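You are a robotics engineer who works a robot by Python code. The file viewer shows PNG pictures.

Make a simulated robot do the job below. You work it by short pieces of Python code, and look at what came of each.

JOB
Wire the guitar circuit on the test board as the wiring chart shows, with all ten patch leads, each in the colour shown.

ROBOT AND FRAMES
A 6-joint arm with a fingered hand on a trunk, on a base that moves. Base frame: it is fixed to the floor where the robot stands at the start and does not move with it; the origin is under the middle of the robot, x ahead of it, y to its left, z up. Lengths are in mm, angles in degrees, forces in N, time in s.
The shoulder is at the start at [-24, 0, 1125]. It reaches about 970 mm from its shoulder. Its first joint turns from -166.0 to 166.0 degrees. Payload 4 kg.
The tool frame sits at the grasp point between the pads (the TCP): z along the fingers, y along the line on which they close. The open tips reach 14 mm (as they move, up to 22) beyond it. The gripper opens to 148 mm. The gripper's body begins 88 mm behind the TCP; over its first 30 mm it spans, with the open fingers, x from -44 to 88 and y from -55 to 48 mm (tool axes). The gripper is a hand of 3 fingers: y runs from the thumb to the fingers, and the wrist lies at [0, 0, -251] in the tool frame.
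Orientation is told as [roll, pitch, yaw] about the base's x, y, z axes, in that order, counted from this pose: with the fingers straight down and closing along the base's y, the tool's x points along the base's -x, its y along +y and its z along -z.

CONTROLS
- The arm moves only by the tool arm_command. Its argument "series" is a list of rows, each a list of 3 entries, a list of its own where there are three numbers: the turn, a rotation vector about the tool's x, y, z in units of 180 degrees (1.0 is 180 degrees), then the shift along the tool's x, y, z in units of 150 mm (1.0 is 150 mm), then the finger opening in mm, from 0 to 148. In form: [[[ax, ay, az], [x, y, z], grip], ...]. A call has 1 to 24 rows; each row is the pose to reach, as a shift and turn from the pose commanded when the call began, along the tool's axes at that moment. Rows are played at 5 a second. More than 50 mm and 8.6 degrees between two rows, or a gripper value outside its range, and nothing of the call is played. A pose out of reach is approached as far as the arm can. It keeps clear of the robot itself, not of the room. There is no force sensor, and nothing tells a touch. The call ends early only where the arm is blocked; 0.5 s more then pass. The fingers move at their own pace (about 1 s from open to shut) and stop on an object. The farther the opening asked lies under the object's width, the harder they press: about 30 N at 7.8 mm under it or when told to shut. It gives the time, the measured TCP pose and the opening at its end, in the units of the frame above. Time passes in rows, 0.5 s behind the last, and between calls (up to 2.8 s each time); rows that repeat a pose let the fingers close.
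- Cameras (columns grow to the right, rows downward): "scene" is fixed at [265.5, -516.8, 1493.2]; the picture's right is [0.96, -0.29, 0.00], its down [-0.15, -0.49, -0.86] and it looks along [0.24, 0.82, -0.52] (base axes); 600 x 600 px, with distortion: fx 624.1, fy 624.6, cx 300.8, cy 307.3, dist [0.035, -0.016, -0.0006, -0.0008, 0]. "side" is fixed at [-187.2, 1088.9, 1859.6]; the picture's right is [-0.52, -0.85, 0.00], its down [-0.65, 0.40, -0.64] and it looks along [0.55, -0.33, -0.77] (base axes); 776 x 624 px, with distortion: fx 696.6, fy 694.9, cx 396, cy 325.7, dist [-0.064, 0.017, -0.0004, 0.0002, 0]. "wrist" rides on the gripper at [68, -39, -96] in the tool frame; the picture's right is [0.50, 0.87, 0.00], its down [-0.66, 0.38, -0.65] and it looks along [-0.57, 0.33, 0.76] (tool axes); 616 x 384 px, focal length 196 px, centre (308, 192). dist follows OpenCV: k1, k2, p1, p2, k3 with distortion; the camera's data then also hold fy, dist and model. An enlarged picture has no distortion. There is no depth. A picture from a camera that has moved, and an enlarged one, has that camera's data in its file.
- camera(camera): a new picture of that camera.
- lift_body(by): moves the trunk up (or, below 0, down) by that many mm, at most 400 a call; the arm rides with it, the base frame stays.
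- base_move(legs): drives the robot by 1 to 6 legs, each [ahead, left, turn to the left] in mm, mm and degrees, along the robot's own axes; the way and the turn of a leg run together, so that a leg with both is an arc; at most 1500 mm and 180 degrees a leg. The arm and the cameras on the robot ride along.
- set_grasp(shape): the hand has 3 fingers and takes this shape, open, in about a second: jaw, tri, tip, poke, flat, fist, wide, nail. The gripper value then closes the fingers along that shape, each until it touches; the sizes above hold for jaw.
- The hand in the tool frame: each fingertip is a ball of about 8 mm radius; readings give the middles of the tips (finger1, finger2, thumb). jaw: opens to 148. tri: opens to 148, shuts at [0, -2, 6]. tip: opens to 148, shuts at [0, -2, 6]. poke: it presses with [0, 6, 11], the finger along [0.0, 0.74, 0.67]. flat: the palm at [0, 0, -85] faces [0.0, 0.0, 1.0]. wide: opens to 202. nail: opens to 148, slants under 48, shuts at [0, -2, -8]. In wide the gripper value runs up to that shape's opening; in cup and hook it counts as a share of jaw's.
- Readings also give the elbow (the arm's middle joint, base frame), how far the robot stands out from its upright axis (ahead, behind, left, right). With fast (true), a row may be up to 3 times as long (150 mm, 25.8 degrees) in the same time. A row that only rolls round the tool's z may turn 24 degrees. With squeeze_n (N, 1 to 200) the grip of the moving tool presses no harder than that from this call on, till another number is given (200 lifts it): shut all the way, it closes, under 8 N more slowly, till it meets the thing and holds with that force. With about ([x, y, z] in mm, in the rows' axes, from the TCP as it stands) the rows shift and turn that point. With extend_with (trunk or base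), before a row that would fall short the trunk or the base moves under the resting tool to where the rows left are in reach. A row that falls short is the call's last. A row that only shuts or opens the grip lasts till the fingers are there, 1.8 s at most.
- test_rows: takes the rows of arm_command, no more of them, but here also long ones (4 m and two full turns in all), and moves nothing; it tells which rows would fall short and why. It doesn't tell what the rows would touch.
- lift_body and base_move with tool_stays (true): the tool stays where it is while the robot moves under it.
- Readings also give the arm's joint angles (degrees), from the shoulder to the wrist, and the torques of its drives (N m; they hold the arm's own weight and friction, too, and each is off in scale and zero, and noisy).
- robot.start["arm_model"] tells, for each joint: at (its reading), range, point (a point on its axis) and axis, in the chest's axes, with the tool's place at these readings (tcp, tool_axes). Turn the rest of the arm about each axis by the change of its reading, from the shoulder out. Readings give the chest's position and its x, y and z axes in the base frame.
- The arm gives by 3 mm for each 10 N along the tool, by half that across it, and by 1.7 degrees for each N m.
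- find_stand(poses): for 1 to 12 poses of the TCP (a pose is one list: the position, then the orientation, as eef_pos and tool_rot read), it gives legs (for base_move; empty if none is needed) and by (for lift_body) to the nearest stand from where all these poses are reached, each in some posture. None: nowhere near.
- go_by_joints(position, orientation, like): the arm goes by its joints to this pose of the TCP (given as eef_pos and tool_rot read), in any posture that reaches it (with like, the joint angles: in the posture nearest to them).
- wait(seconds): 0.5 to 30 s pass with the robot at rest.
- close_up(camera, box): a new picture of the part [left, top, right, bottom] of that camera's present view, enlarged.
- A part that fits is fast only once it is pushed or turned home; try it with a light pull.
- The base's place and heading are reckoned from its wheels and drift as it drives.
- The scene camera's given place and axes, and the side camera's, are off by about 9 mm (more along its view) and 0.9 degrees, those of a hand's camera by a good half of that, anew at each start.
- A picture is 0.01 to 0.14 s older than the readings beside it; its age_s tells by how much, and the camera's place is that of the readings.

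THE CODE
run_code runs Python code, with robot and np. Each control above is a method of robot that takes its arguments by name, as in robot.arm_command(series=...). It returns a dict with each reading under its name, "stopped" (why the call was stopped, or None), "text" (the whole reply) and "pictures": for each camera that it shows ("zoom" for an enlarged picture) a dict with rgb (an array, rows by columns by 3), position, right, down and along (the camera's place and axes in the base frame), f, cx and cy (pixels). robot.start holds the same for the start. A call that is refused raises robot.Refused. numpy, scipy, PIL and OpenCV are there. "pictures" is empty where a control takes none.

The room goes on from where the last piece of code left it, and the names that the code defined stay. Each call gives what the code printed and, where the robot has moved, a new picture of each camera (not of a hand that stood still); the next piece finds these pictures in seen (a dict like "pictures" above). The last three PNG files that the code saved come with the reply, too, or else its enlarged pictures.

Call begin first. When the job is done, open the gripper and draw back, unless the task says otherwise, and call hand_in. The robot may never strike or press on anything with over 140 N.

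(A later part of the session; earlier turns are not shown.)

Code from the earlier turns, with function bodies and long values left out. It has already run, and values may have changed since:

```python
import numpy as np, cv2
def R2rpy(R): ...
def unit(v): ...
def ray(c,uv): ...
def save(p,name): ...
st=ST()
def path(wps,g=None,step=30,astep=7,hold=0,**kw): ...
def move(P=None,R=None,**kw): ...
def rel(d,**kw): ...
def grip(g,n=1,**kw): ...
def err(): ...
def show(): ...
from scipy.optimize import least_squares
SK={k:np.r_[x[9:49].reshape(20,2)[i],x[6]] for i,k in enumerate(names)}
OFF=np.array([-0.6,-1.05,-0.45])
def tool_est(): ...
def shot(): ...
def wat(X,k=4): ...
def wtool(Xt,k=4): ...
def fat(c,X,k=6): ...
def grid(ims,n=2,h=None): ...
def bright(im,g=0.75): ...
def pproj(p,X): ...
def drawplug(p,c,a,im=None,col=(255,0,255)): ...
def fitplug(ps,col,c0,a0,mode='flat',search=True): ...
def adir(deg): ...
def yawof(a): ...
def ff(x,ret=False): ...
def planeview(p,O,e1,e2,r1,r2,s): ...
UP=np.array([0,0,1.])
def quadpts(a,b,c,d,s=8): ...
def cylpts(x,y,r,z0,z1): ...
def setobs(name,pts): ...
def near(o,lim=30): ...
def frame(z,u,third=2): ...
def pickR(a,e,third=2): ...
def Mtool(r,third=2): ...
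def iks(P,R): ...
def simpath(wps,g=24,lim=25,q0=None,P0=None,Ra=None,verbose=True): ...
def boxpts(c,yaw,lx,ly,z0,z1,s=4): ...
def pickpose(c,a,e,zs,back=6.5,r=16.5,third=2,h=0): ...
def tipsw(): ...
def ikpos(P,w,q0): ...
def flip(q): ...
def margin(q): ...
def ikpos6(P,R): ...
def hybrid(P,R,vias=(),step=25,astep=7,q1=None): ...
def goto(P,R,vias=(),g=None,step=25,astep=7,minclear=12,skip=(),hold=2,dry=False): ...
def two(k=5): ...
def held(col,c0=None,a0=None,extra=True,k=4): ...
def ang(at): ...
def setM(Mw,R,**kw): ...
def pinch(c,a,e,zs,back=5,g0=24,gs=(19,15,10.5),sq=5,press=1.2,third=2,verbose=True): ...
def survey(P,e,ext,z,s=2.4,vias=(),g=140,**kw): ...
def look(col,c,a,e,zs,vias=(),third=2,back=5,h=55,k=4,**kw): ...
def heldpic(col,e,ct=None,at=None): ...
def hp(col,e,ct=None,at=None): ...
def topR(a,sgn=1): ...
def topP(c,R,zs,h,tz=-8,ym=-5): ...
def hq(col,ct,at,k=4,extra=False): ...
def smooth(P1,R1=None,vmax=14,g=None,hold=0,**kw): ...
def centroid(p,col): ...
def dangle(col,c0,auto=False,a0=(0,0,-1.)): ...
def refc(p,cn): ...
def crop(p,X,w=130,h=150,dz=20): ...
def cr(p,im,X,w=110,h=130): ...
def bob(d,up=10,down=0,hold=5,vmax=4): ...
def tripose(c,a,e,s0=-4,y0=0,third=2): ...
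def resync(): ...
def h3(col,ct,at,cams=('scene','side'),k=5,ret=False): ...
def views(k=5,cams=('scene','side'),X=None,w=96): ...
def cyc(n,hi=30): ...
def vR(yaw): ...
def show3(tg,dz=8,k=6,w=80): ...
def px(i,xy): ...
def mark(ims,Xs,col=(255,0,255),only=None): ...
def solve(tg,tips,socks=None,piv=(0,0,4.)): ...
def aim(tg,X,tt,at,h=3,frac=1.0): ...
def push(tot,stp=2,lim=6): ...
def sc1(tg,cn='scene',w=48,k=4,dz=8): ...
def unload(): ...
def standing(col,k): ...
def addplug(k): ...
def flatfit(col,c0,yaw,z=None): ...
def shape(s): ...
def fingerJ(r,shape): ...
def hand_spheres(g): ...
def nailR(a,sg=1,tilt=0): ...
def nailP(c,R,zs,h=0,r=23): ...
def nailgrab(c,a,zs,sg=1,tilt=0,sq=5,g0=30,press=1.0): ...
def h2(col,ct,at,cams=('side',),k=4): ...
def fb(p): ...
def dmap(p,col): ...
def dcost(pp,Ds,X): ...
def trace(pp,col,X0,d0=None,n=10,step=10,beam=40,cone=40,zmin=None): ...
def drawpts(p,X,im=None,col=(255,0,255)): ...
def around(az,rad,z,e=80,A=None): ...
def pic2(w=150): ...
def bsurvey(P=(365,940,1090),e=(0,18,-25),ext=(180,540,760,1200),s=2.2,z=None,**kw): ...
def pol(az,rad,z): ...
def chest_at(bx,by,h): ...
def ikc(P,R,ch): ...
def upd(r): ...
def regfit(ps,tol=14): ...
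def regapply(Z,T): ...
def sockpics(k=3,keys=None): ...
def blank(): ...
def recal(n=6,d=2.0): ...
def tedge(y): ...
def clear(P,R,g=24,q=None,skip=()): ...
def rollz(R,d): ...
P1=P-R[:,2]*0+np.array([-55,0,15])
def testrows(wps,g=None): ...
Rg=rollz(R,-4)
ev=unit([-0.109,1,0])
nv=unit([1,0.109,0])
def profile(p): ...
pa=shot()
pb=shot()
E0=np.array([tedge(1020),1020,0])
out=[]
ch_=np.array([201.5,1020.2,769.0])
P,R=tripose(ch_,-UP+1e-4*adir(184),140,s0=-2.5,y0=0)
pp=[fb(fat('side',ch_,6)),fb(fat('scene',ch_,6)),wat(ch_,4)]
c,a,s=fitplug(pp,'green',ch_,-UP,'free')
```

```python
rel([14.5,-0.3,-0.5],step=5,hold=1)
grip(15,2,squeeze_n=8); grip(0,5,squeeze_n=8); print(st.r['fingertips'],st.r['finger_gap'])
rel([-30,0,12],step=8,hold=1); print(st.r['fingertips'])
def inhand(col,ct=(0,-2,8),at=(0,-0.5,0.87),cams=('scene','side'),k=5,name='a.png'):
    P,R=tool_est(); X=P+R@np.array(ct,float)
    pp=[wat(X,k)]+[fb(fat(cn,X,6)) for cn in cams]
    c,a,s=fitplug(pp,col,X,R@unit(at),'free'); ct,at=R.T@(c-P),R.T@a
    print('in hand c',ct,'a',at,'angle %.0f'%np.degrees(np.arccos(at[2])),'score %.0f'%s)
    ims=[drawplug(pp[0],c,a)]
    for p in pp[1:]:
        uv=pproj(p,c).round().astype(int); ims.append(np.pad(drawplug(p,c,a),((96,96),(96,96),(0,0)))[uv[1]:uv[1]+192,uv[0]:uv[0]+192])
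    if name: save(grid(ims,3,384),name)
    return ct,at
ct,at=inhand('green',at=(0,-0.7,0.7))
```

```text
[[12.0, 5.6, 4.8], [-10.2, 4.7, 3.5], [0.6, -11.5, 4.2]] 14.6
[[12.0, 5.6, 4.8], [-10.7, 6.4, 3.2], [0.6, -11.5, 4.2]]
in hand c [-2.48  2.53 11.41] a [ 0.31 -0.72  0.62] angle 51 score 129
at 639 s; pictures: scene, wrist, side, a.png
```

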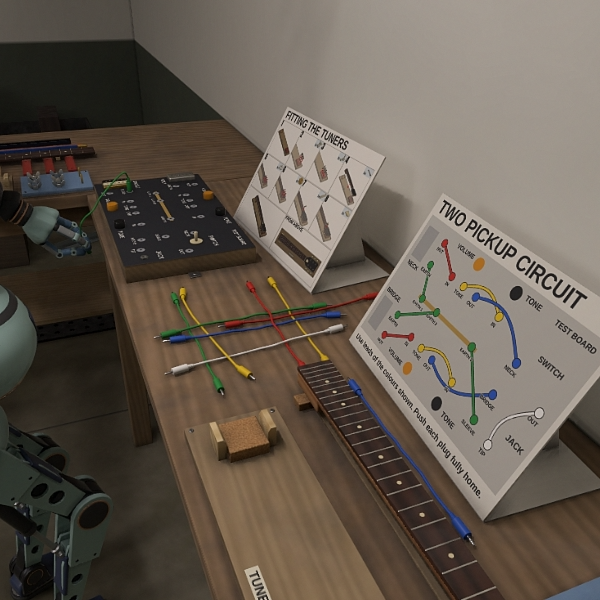

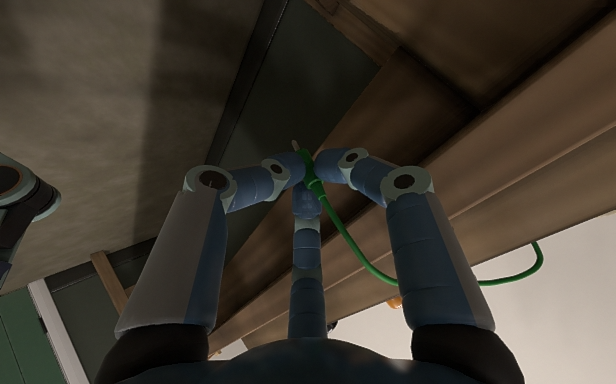

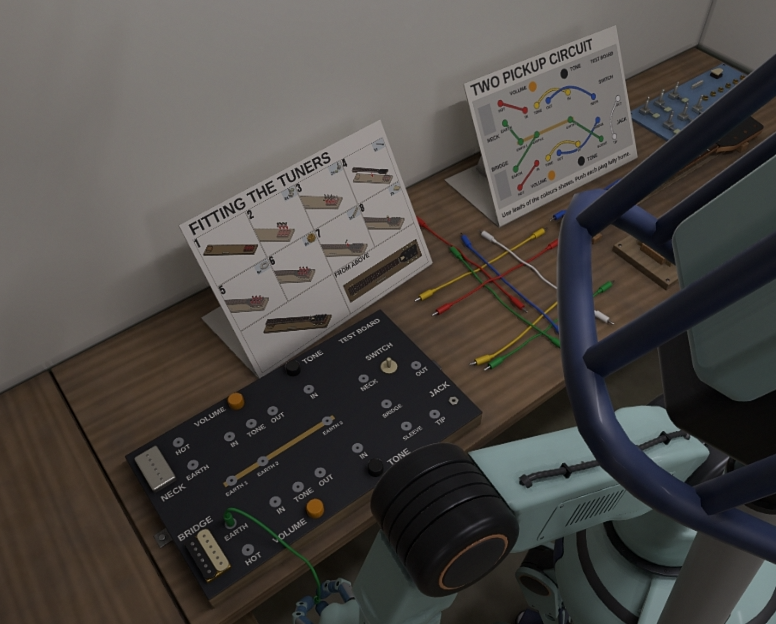

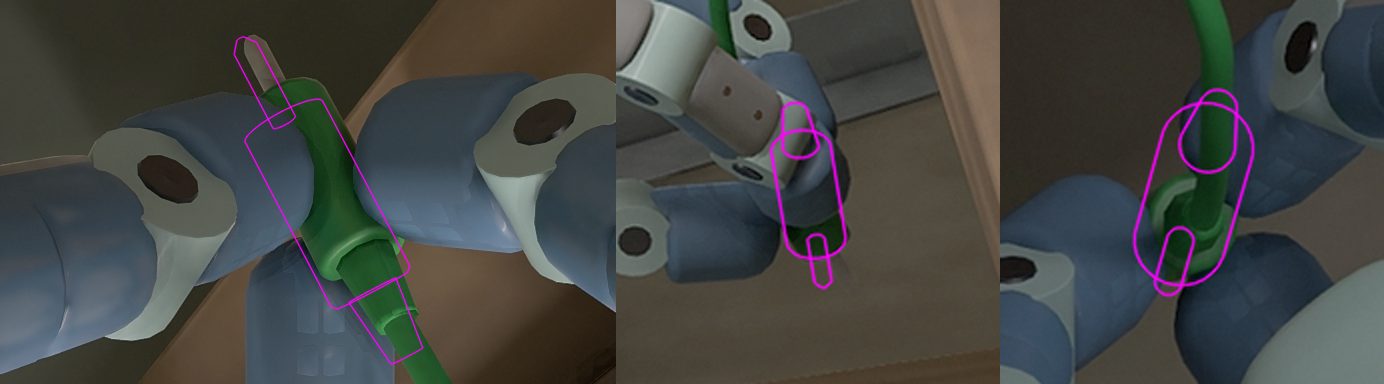

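```python
rel([-8,0,40],step=8,hold=1)
def tipsT(): return np.array(st.r['fingertips'])
ims=[]
for i in range(3):
    cyc(4); print(st.r['fingertips'],st.r['finger_gap']); ims.append(bright(wtool([0,-2,10],5)))
save(grid(ims,3,330),'a.png')
```

```text
[[5.5, 3.2, 5.2], [-4.3, 3.0, 6.1], [-1.0, -4.8, 5.5]] 0.0
[[5.2, 2.7, 5.9], [-5.1, 3.5, 4.8], [0.1, -4.8, 4.4]] 0.0
[[4.9, 3.2, 5.5], [-5.0, 3.0, 6.0], [-0.2, -4.7, 5.4]] 0.0
at 663 s; pictures: scene, wrist, side, a.png
```

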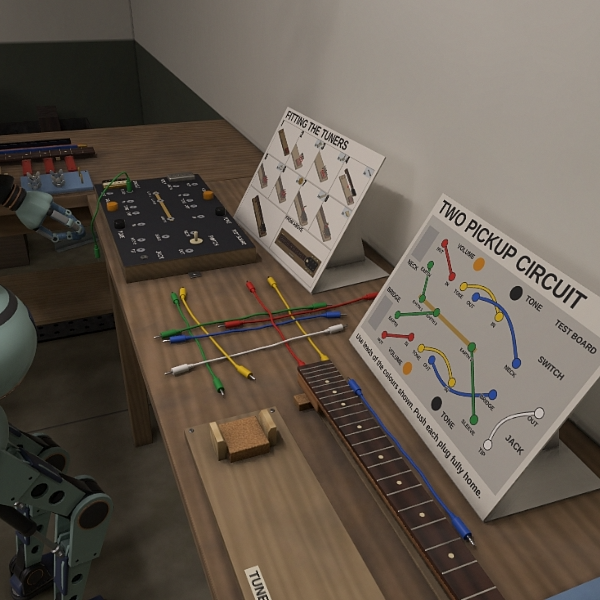

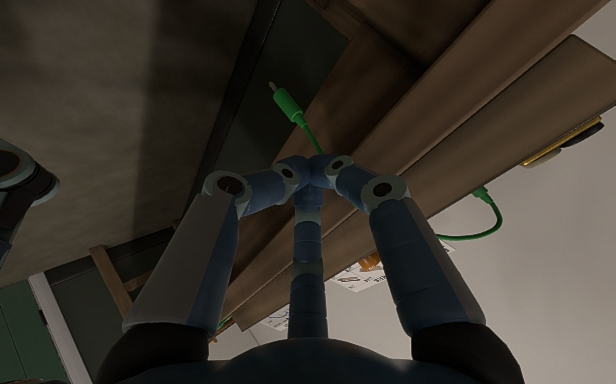

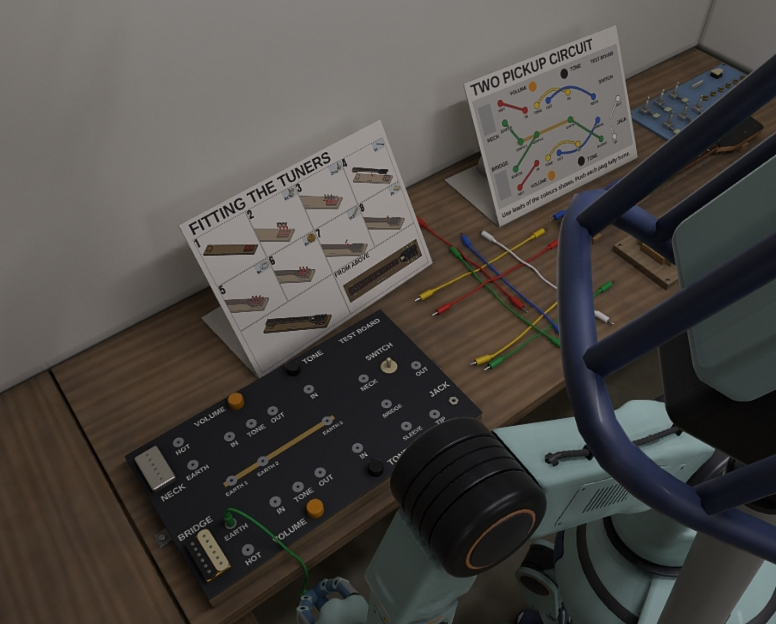

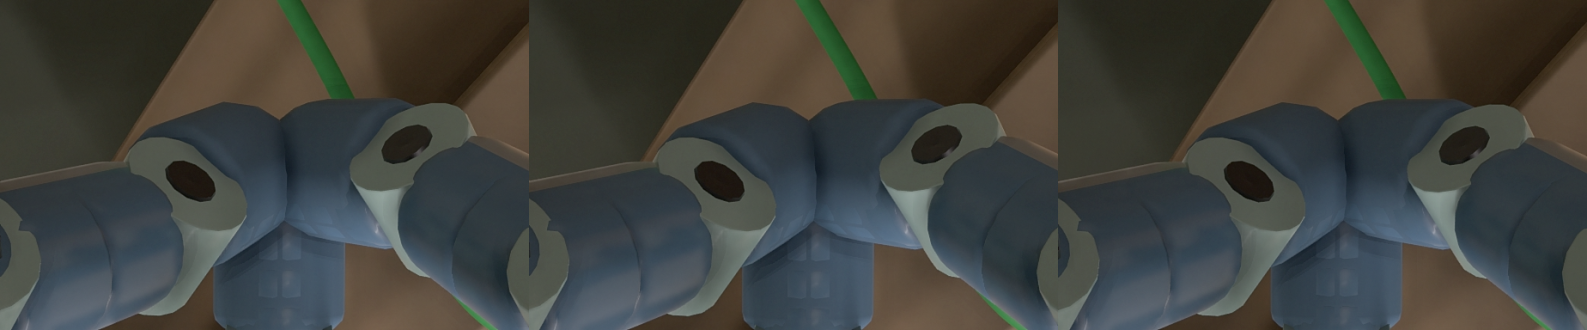

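```python
def tedge(y): return 249-0.109*(y-625)
pts=[]
for y in np.arange(500,1200,4.):
    for z in np.arange(824,862,3.): pts.append([tedge(y),y,z])
    for dx in np.arange(0,60,4.): pts+= [[tedge(y)+dx,y,861],[tedge(y)+dx,y,824]]
setobs('tedge',np.array(pts))
grip(30,3); rel([0,0,-45],step=15,hold=2)
pp=[fb(fat('side',ch_,6)),fb(fat('scene',ch_,6)),wat(ch_,4)]
c,a,s=fitplug(pp,'green',ch_,-UP,'free'); print(c,a,s); ch_=c.copy()
p2=[fb(fat('side',[230,1040,880],4)),fb(fat('scene',[230,1040,880],6)),shot()]
X,cs=trace(p2,'green',c-a*23,UP,n=12); print(X.round(1),cs)
save(grid([drawplug(p,c,a) for p in pp],3,400),'a.png')
for out,up in [(0,0),(15,1),(25,4),(35,8),(45,13)]:
    for e in (135,125,115,105,95):
        P,R=tripose(ch_+[-out,0,up],-UP+1e-4*adir(184),e,s0=-4,y0=0); print(out,e,near(clear(P,R,14),40),end=' | ')
    print()
```

```text
[ 198.78 1033.05  761.83] [-0.    0.06 -1.  ] 308.1864651342127
[[ 198.8 1031.6  784.8]
 [ 198.7 1028.8  794.4]
 [ 198.2 1027.4  804.3]
 [ 197.1 1026.   814.1]
 [ 196.5 1023.5  823.8]
 [ 195.3 1020.6  833.3]
 [ 196.7 1019.3  843.1]
 [ 199.1 1018.5  852.8]
 [ 203.5 1018.1  861.7]
 [ 209.3 1019.5  869.8]
 [ 214.1 1022.8  877.9]
 [ 217.7 1026.3  886.5]
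 [ 220.1 1029.7  895.7]] 3.2519892186578097
0 135 {'tedge': (11.3, 'f0')} | 0 125 {'tedge': (2.0, 'f0')} | 0 115 {'tedge': (-5.7, 'f0'), 'board': (30.4, 'f0')} | 0 105 {'tedge': (-8.9, 'f1'), 'board': (18.2, 'f0')} | 0 95 {'tedge': (-5.4, 'f1'), 'board': (-3.2, 'body-128'), 'knobs': (34.8, 'palm')} | 
15 135 {'tedge': (25.0, 'f0')} | 15 125 {'tedge': (16.3, 'f0')} | 15 115 {'tedge': (7.0, 'f0')} | 15 105 {'tedge': (-1.5, 'f0'), 'board': (31.1, 'f0')} | 15 95 {'tedge': (-8.7, 'f0'), 'board': (11.7, 'body-128')} | 
25 135 {'tedge': (33.3, 'f0')} | 25 125 {'tedge': (25.6, 'f0')} | 25 115 {'tedge': (16.6, 'f0')} | 25 105 {'tedge': (7.4, 'f0'), 'board': (39.7, 'f0')} | 25 95 {'tedge': (-0.7, 'f0'), 'board': (21.7, 'body-128')} | 
35 135 {} | 35 125 {'tedge': (34.7, 'f0')} | 35 115 {'tedge': (26.5, 'f0')} | 35 105 {'tedge': (17.2, 'f0')} | 35 95 {'tedge': (8.2, 'f0'), 'board': (31.9, 'body-128')} | 
45 135 {} | 45 125 {} | 45 115 {'tedge': (36.4, 'f0')} | 45 105 {'tedge': (27.1, 'f0')} | 45 95 {'tedge': (18.1, 'f0')} |
at 666 s; pictures: scene, wrist, side, a.png
```

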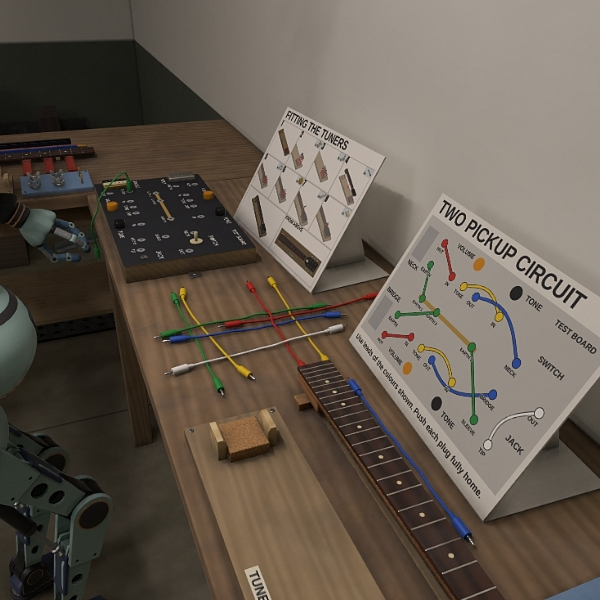

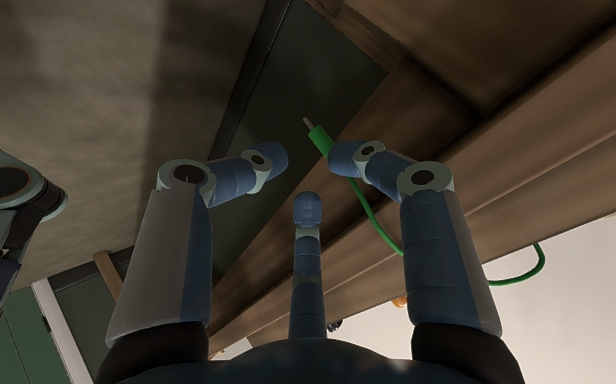

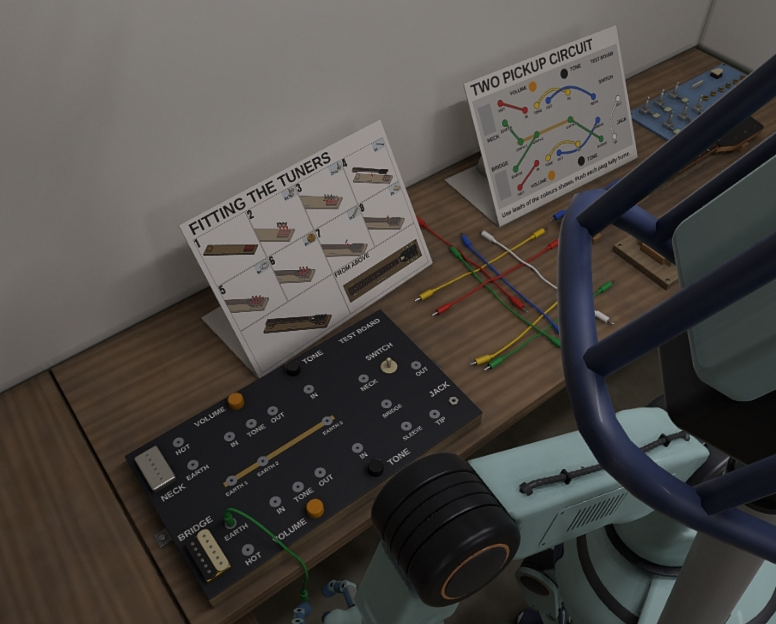

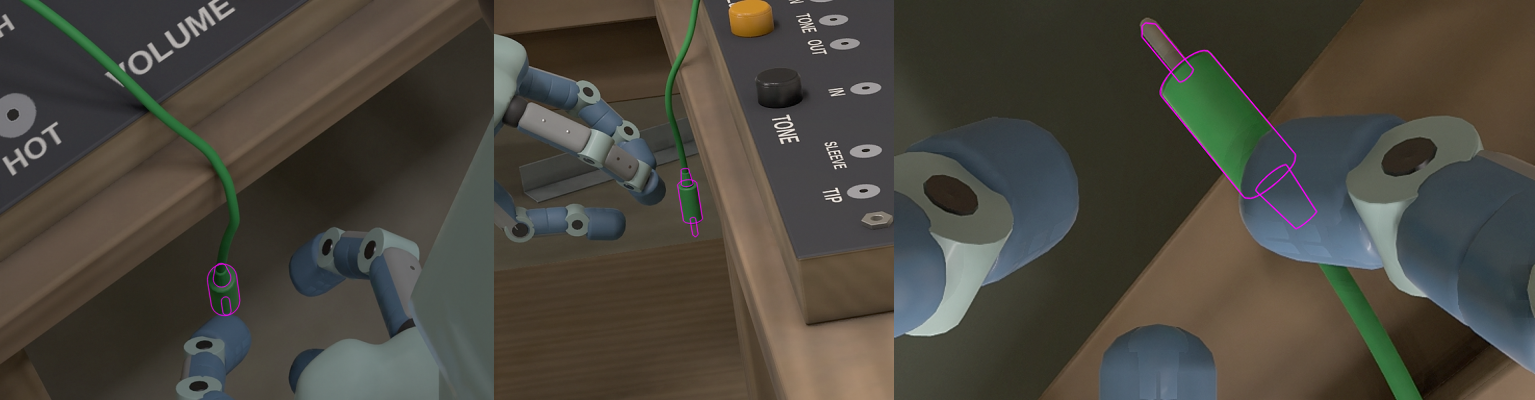

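```python
def hp_(out,up,e,s0=-4):
    P,R=tripose(ch_+[-out,0,up],-UP+1e-4*adir(184),e,s0=s0,y0=0); return P-OFF,rollz(R,-3)
wps=[hp_(30,0,133),hp_(-1.5,0,133),hp_(10,0,123),hp_(22,2,113)]
ok,q,w,qs=simpath(wps,26); print(qs.round())
path(wps[:1],g=26,step=10,hold=1); path(wps[1:2],step=6,hold=1)
grip(17,1,squeeze_n=2); grip(12.5,3,squeeze_n=2); print(st.r['fingertips'],err()[0])
path(wps[2:],step=3,astep=3,hold=3); print(st.r['fingertips'])
ct,at=inhand('green',at=(0,-0.5,0.8))
```

```text
ok end q [-46.98  46.74   0.   111.97 -74.24  28.51 139.22] {'tedge': (6.8, 'f1')}
[[-56.  54.   0. 112. -89.  49. 163.]
 [-54.  54.   0. 112. -91.  48. 163.]
 [-52.  54.   0. 111. -92.  48. 162.]
 [-50.  50.   0. 112. -86.  38. 154.]
 [-47.  47.   0. 112. -74.  29. 139.]]
[[11.5, 6.9, 6.6], [-11.9, 5.3, 5.4], [0.2, -12.6, 5.0]] [-0.62 -1.85 -1.47]
[[11.5, 6.9, 6.6], [-12.5, 6.6, 6.5], [-0.3, -13.6, 5.1]]
in hand c [ 0.83 -1.67 10.87] a [-0.05 -0.44  0.9 ] angle 26 score 45
at 673 s; pictures: scene, wrist, side, a.png
```

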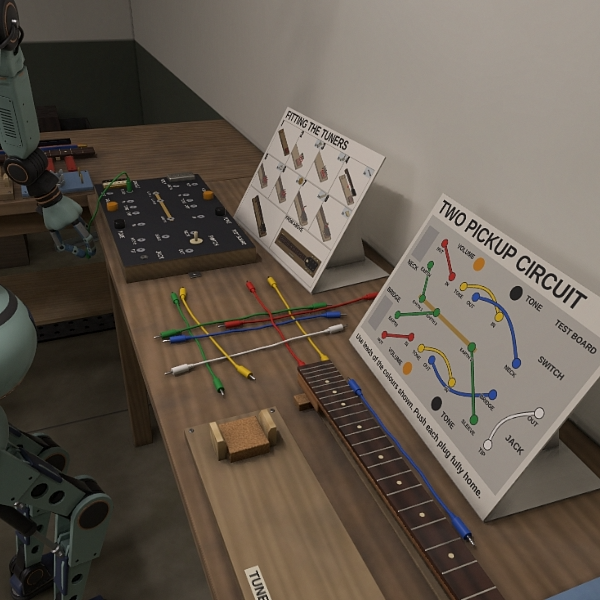

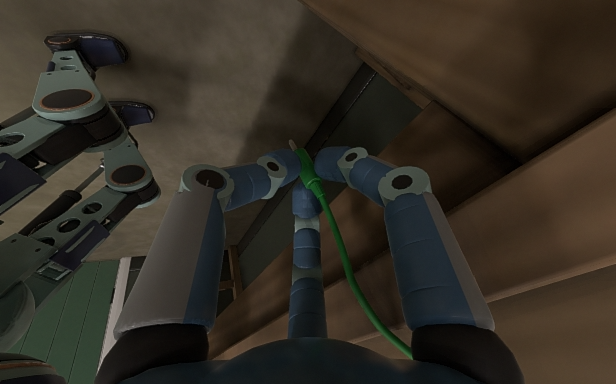

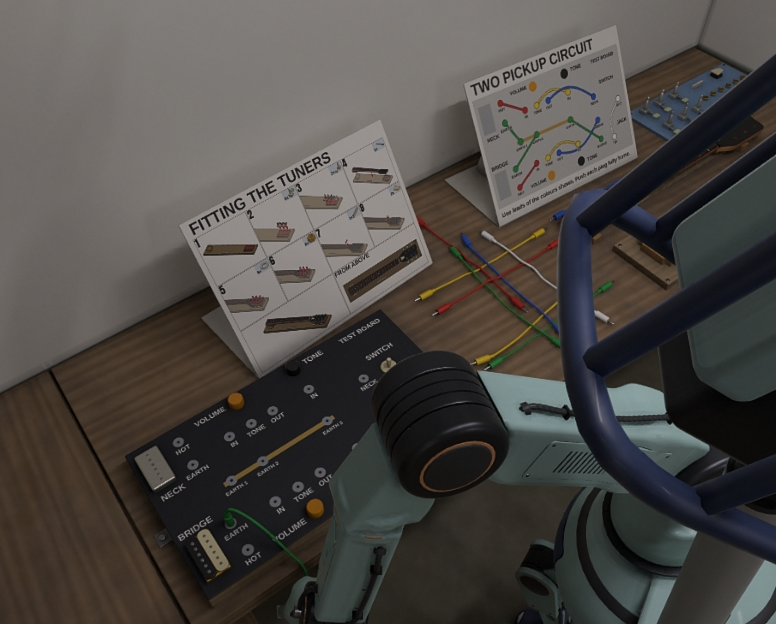

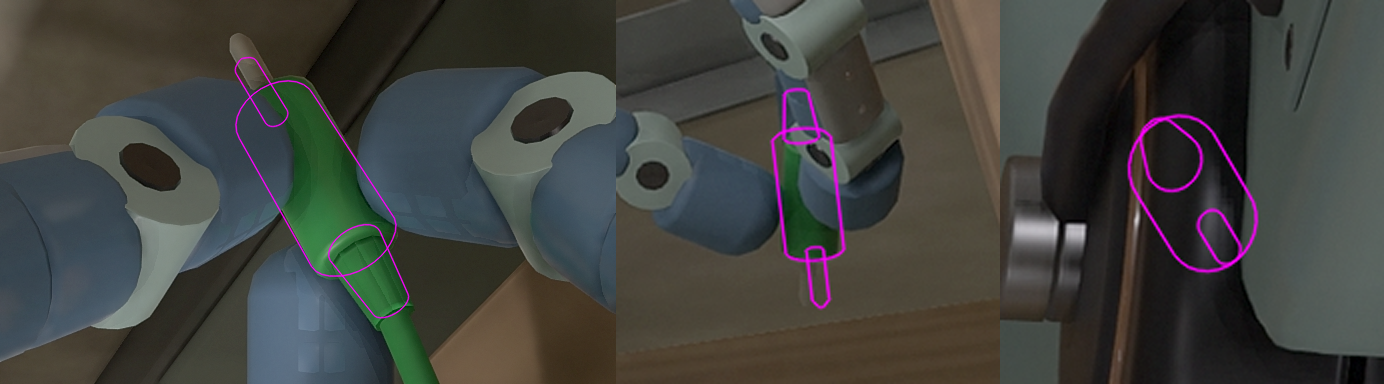

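```python
def twopt(p,tip,tail,G=None,sc=1.0):
    P,R=p['P'],p['R']; G=np.array([0,-0.5,5.5]) if G is None else np.array(G,float)
    o,d1=ray(p,np.array(tip)/sc); _,d2=ray(p,np.array(tail)/sc); o=R.T@(o-P); d1=R.T@d1; d2=R.T@d2
    def f(x):
        A,B=o+d1*x[0],o+d2*x[1]; u=unit(A-B); return np.r_[np.linalg.norm(A-B)-49,np.cross(G-B,u)]
    s=least_squares(f,[145,105]); A,B=o+d1*s.x[0],o+d2*s.x[1]; at=unit(A-B)
    print('tip',A,'axis',at,'angle %.0f'%np.degrees(np.arccos(at[2])),'grip at s=%.1f'%((G-B)@at-23),'res',s.fun); return A,at
p=wtool([0,-2,8],5); twopt(p,(236,36),(394,318))
ims=[]
grip(15,3,squeeze_n=2); upd(robot.wait(seconds=1)); ims.append(bright(wtool([0,-2,8],5))); print(st.r['fingertips'])
grip(0,5,squeeze_n=5); ims.append(bright(wtool([0,-2,8],5))); print(st.r['fingertips'])
rel([-5,0,12],step=5)
def held_ok(): return np.linalg.norm(tipsT()[:,:2],axis=1).mean()>8.3
for hi in (12,12,16,20):
    cyc(1,hi); print(hi,st.r['fingertips'],st.r['finger_gap'])
    if not held_ok(): break
ims.append(bright(wtool([0,-2,8],5))); save(grid(ims,3),'a.png')
```

```text
tip [  3.83 -16.06  31.76] axis [ 0.08 -0.54  0.84] angle 33 grip at s=-4.7 res [ 0.   -1.05  1.11  0.81]
[[14.2, 7.8, 6.0], [-13.2, 7.7, 5.9], [-0.1, -15.9, 5.8]]
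[[11.8, 6.1, 5.6], [-11.0, 5.4, 5.1], [0.0, -9.8, 5.9]]
12 [[11.3, 6.9, 4.3], [-9.6, 6.1, 5.7], [-0.4, -8.8, 5.0]] 8.5
12 [[11.6, 7.1, 5.0], [-9.8, 6.2, 5.6], [0.3, -9.6, 4.8]] 8.7
16 [[10.6, 7.1, 4.6], [-9.5, 5.9, 5.0], [0.3, -7.4, 5.2]] 8.8
20 [[11.1, 6.6, 5.8], [-9.2, 5.7, 4.1], [0.2, -8.2, 4.5]] 9.4
at 684 s; pictures: scene, wrist, side, a.png
```

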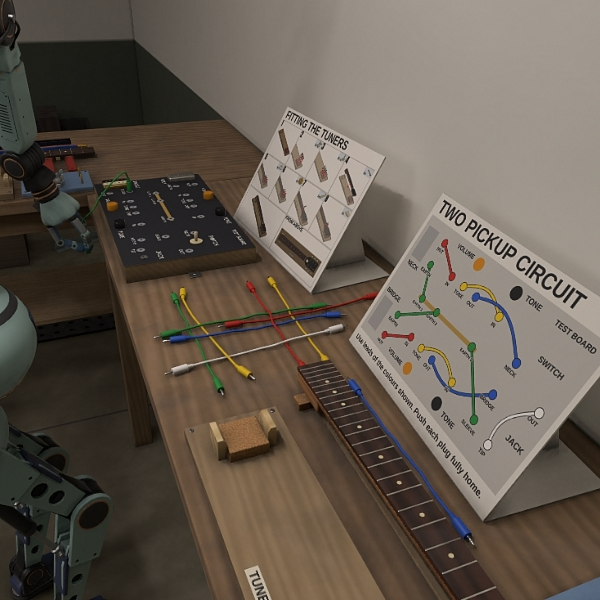

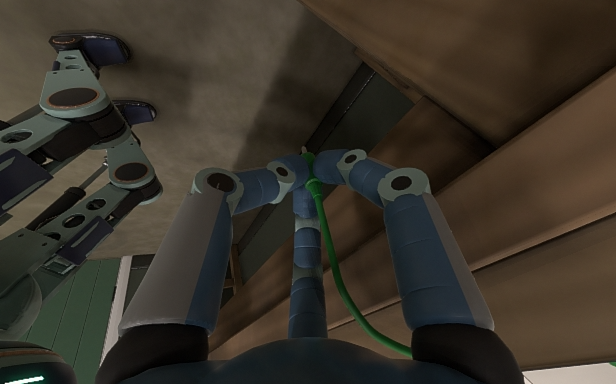

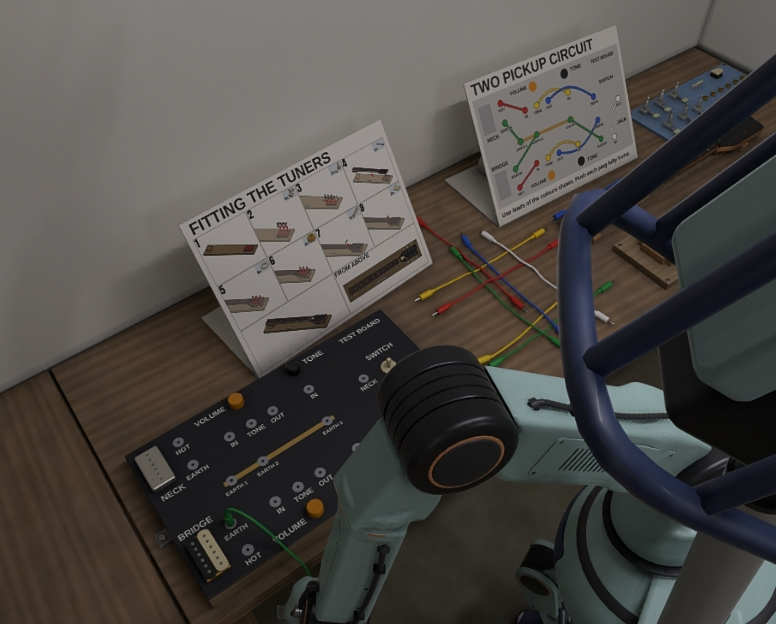

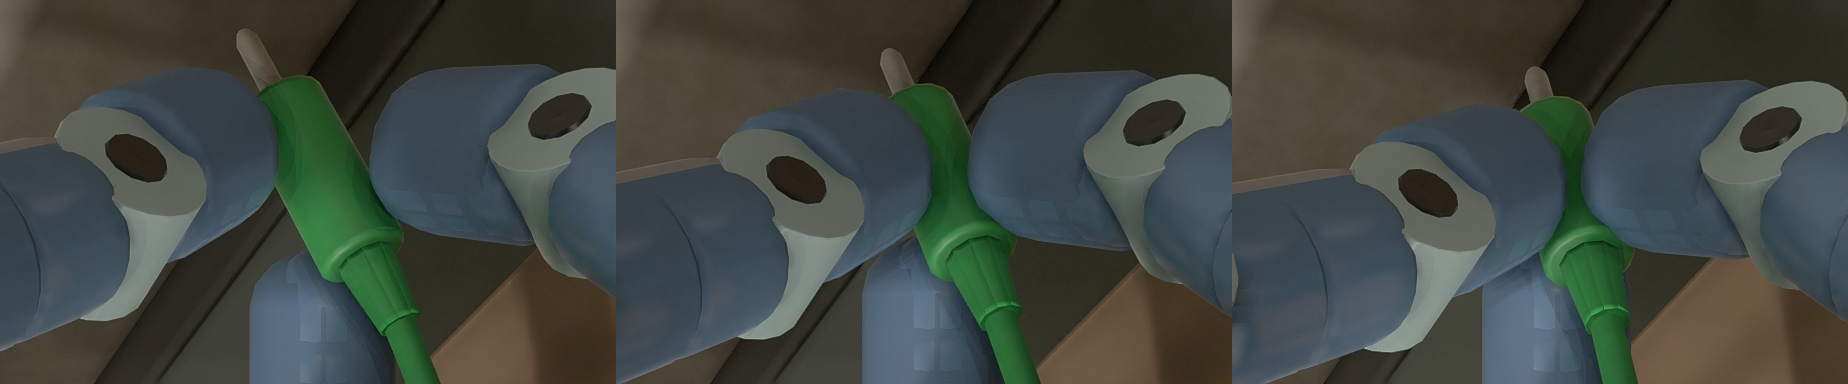

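```python
twopt(p,(303,67),(373,318))
for hi in (20,25,30,30,30,30):
    cyc(1,hi); print(hi,st.r['fingertips'],st.r['finger_gap'])
    if not held_ok(): break
p=wtool([0,-2,8],5); save(bright(p),'a.png')
for yaw in (-30,0,20,39): 
    q=ikpos6(SK['E2']+[0,0,48],vR(yaw)); print(yaw,q.round(),near(clear(SK['E2']+[0,0,21],vR(yaw),10),40))
```

```text
tip [ 3.13 -4.77 34.55] axis [ 0.03 -0.22  0.97] angle 13 grip at s=-3.4 res [-0.   -2.26  2.07  0.55]
20 [[10.9, 5.9, 5.0], [-9.9, 6.6, 4.9], [0.3, -7.8, 4.7]] 9.2
25 [[9.9, 6.1, 5.3], [-9.9, 6.7, 4.9], [0.3, -6.8, 3.6]] 8.9
30 [[10.5, 6.4, 4.5], [-10.5, 5.8, 5.3], [-0.4, -7.4, 2.9]] 9.6
30 [[10.2, 6.1, 5.2], [-9.5, 5.7, 5.2], [0.6, -6.6, 3.1]] 8.9
30 [[9.6, 6.1, 4.2], [-10.5, 5.9, 4.8], [0.0, -7.2, 4.3]] 9.8
30 [[10.0, 5.6, 4.7], [-9.4, 6.2, 5.1], [0.5, -7.1, 3.7]] 8.7
-30 [-18.  33.   0.  88.  -3.  52. -11.] {'board': (16.8, 'f0')}
0 [-18.  33.   0.  88.  -3.  52. -41.] {'board': (16.8, 'f2')}
20 [-18.  33.   0.  88.  -3.  52. -61.] {'board': (16.8, 'f2')}
39 [-18.  33.   0.  88.  -3.  52. -80.] {'board': (16.8, 'f0')}
at 695 s; pictures: scene, wrist, side, a.png
```

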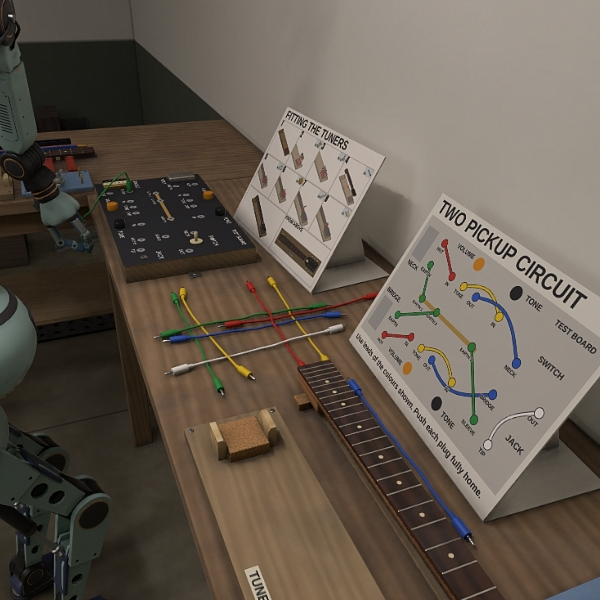

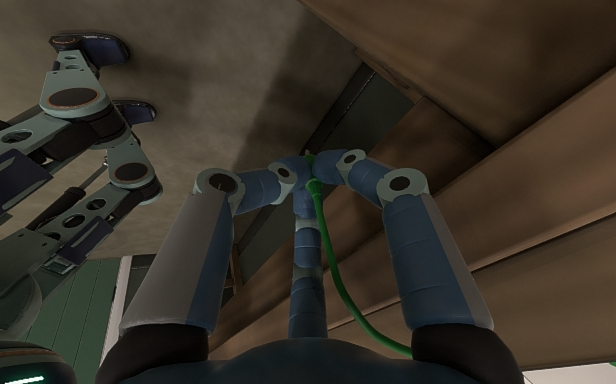

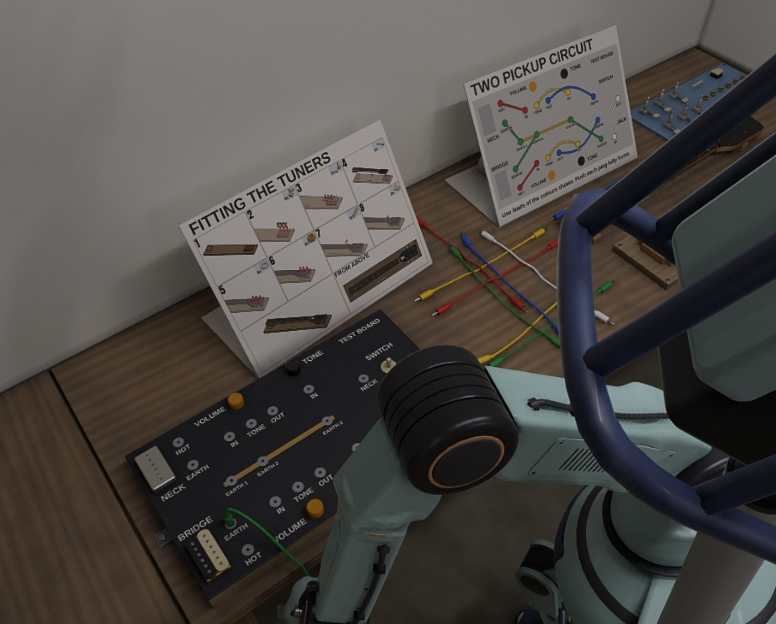

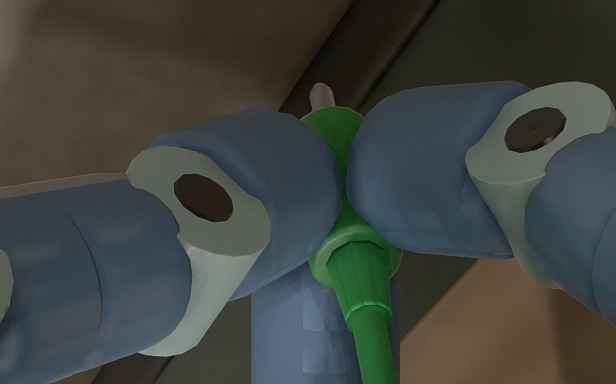

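```python
grip(0,2,squeeze_n=20)
wps=[(np.array([150,1022,830.]),st.Rc),(np.array([150,1005,960.]),vR(-60)),(np.array([255,960,1020.]),vR(-15)),(np.array([360,985,1010.]),vR(45)),(SK['E2']+[0,0,75],vR(62)),(SK['E2']+[0,0,48]-OFF,vR(62))]
ok,q,w,qs=simpath(wps,8); assert ok
path(wps,step=16,astep=6,hold=2); print(st.r['fingertips'],err())
tg=SK['E2']; ims=show3(tg); save(np.hstack(mark(ims,[tg])),'a.png')
```

```text
ok end q [ -17.85   33.39    0.     87.54   -2.95   51.87 -102.96] {}
[[10.8, 4.3, 5.3], [-10.7, 6.0, 5.4], [0.5, -7.1, 3.7]] (array([-0.81, -0.29, -0.56]), array([-0.01, -0.22,  0.1 ]))
at 704 s; pictures: scene, wrist, side, a.png
```

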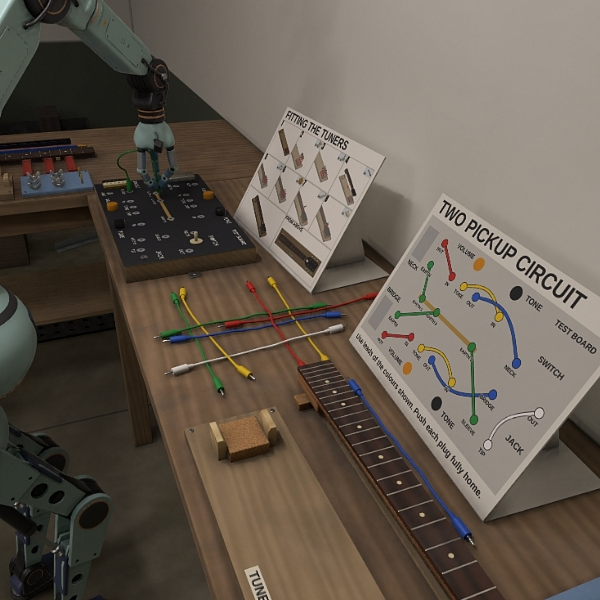

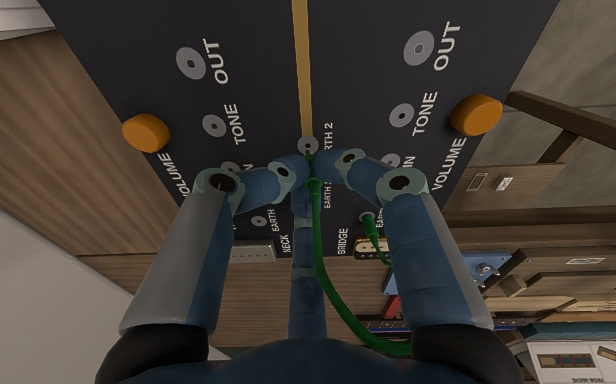

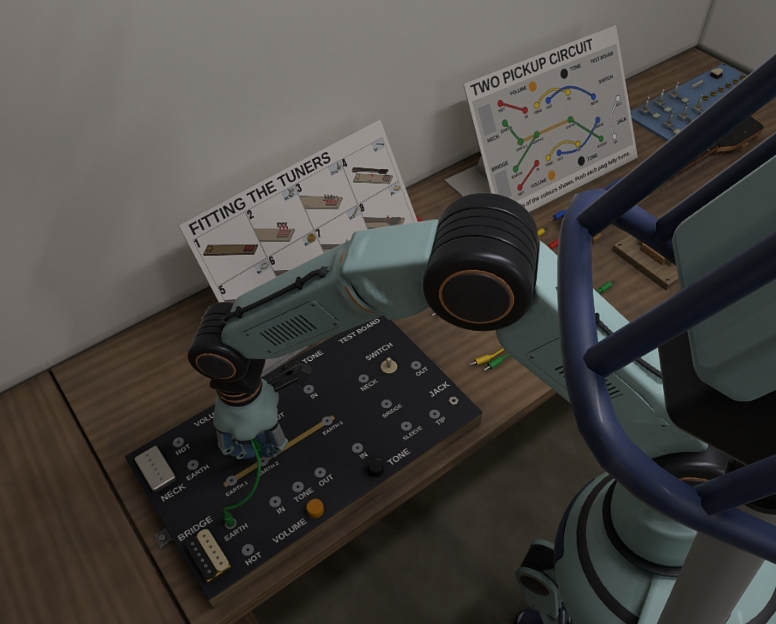

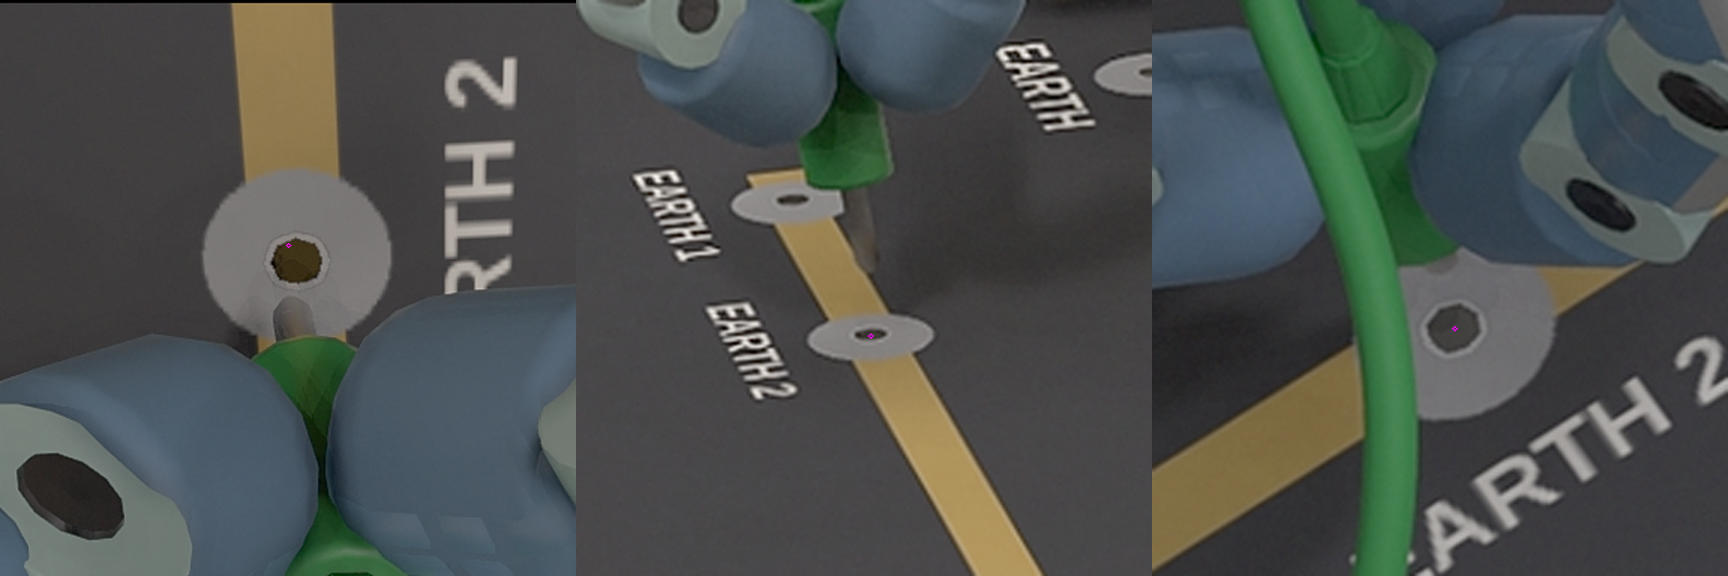

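```python
X,tt,at=solve(tg,[(290,302),(869,272),(1440,267)],[(297,260),(871,335),(1454,329)])
grip(0,3,squeeze_n=30)
aim(tg,X,tt,at,3); ims=show3(tg); save(np.hstack(mark(ims,[tg+[0,0,3]])),'a.png'); print(err(),R2rpy(st.R))
```

```text
tip-tg [ 0.59 -0.68  9.4 ] res [0.16 0.1  0.11] tip tool [ 0.68 -0.98 38.55] ang [1.6 1.1] world axis [ 0.02 -0.03 -1.  ]
(array([-0.58, -0.49,  0.12]), array([-0.08, -0.09,  0.12])) [ 1.7 -1.  62.1]
at 706 s; pictures: scene, wrist, side, a.png
```

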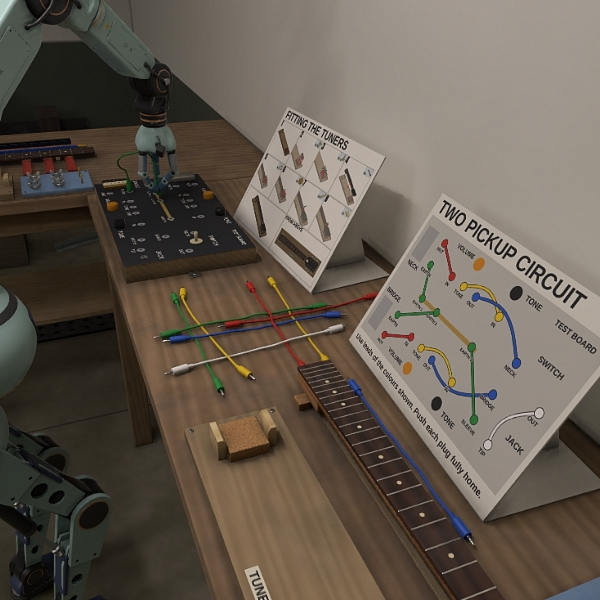

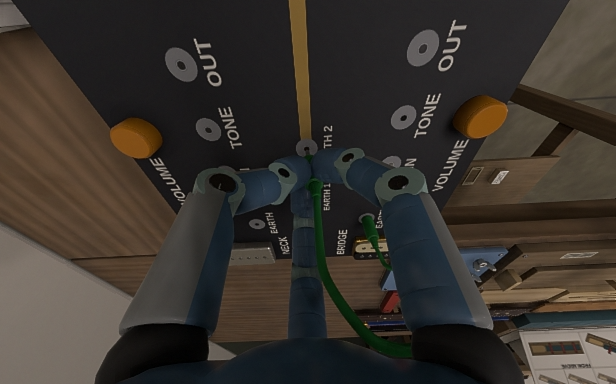

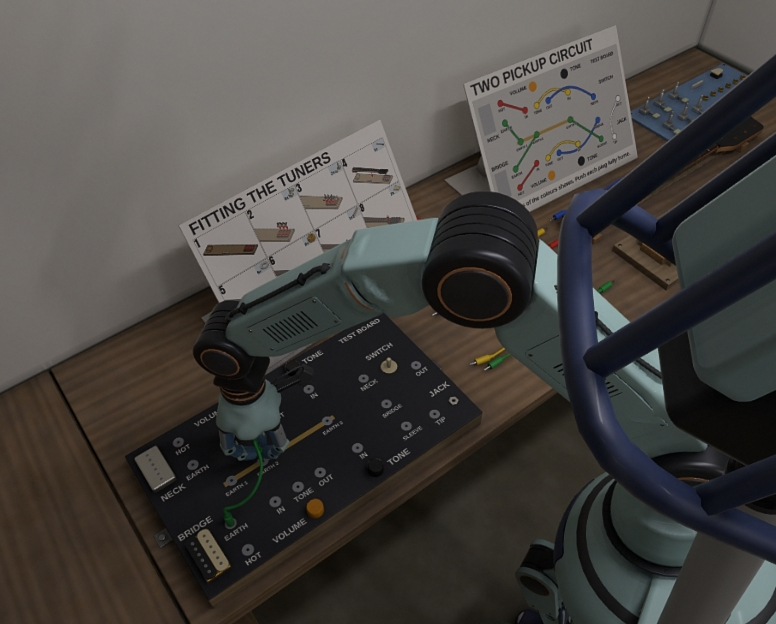

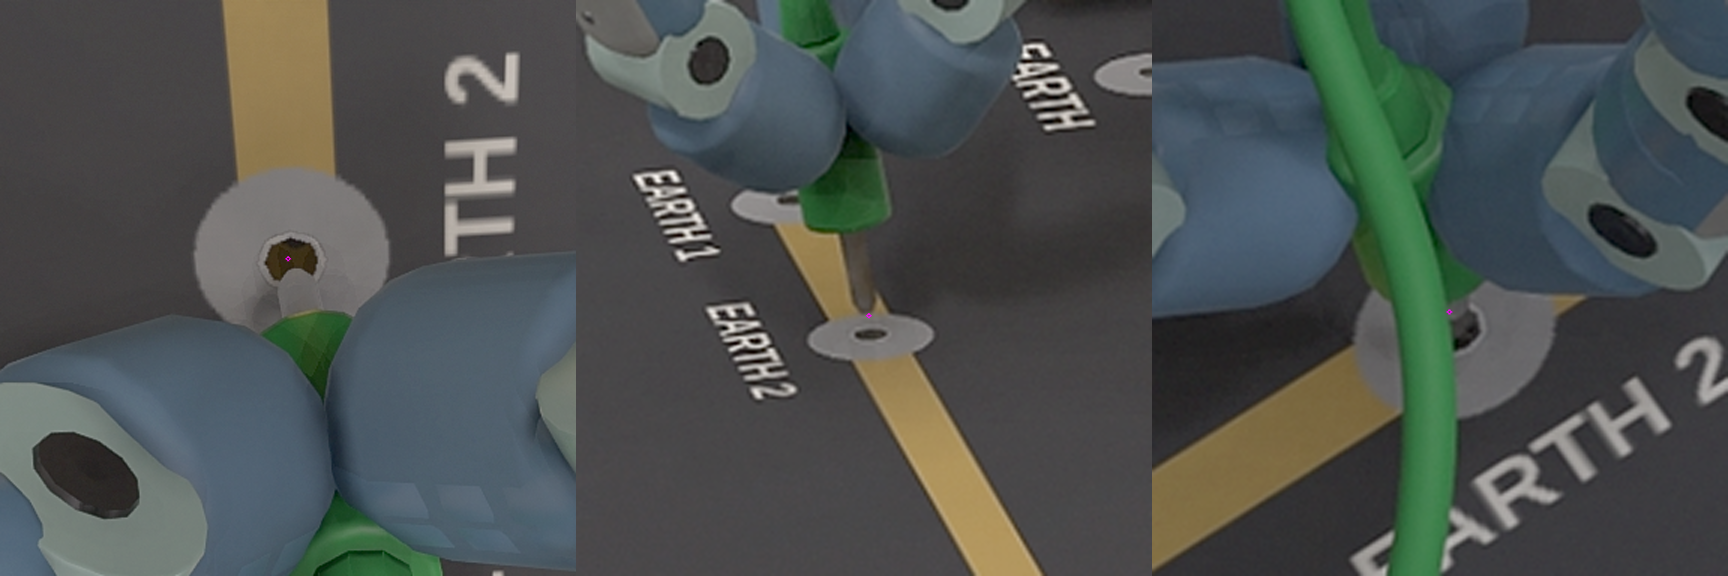

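```python
rel([0.5,0,0],hold=1); push(24,2,9)
save(sc1(tg),'a.png')
```

```text
-2.0 z 939.1 [-1.68 -1.19 -2.08] [-19.79, 0.26, -7.49] [5.1, 4.9, 3.9]
-4.0 z 938.6 [-1.68 -1.09 -0.58] [-19.39, 0.35, -7.32] [5.1, 4.9, 3.1]
-6.0 z 936.7 [-0.08 -0.99 -0.48] [-19.6, 0.28, -7.18] [5.1, 4.9, 3.1]
-8.0 z 935.7 [-0.98 -0.89  0.52] [-18.26, 0.41, -6.67] [5.1, 4.9, 3.1]
-10.0 z 932.8 [-0.98 -1.49 -0.38] [-17.62, 0.28, -5.51] [5.1, 4.9, 3.1]
-12.0 z 935.1 [-0.78 -0.19  3.92] [-15.97, 0.35, -5.15] [5.1, 4.9, 3.1]
-14.0 z 932.1 [ 0.22 -1.69  2.92] [-16.07, 0.44, -5.47] [5.1, 4.9, 3.1]
-16.0 z 931.8 [ 0.52 -1.79  4.62] [-15.14, 0.4, -4.64] [5.1, 4.9, 3.1]
-18.0 z 929.9 [ 0.02 -0.19  4.72] [-13.04, 0.38, -2.64] [5.1, 4.9, 3.9]
-20.0 z 929.6 [ 0.02 -0.09  6.42] [-11.8, 0.39, -2.22] [5.1, 4.9, 3.1]
-22.0 z 928.4 [-0.18 -0.89  7.22] [-9.72, 0.41, -0.99] [3.8, 3.5, 3.1]
-24.0 z 919.2 [ 2.12 -2.79  0.02] [-18.0, 0.28, -5.44] [4.9, 5.0, 5.3]
at 716 s; pictures: scene, wrist, side, a.png
```

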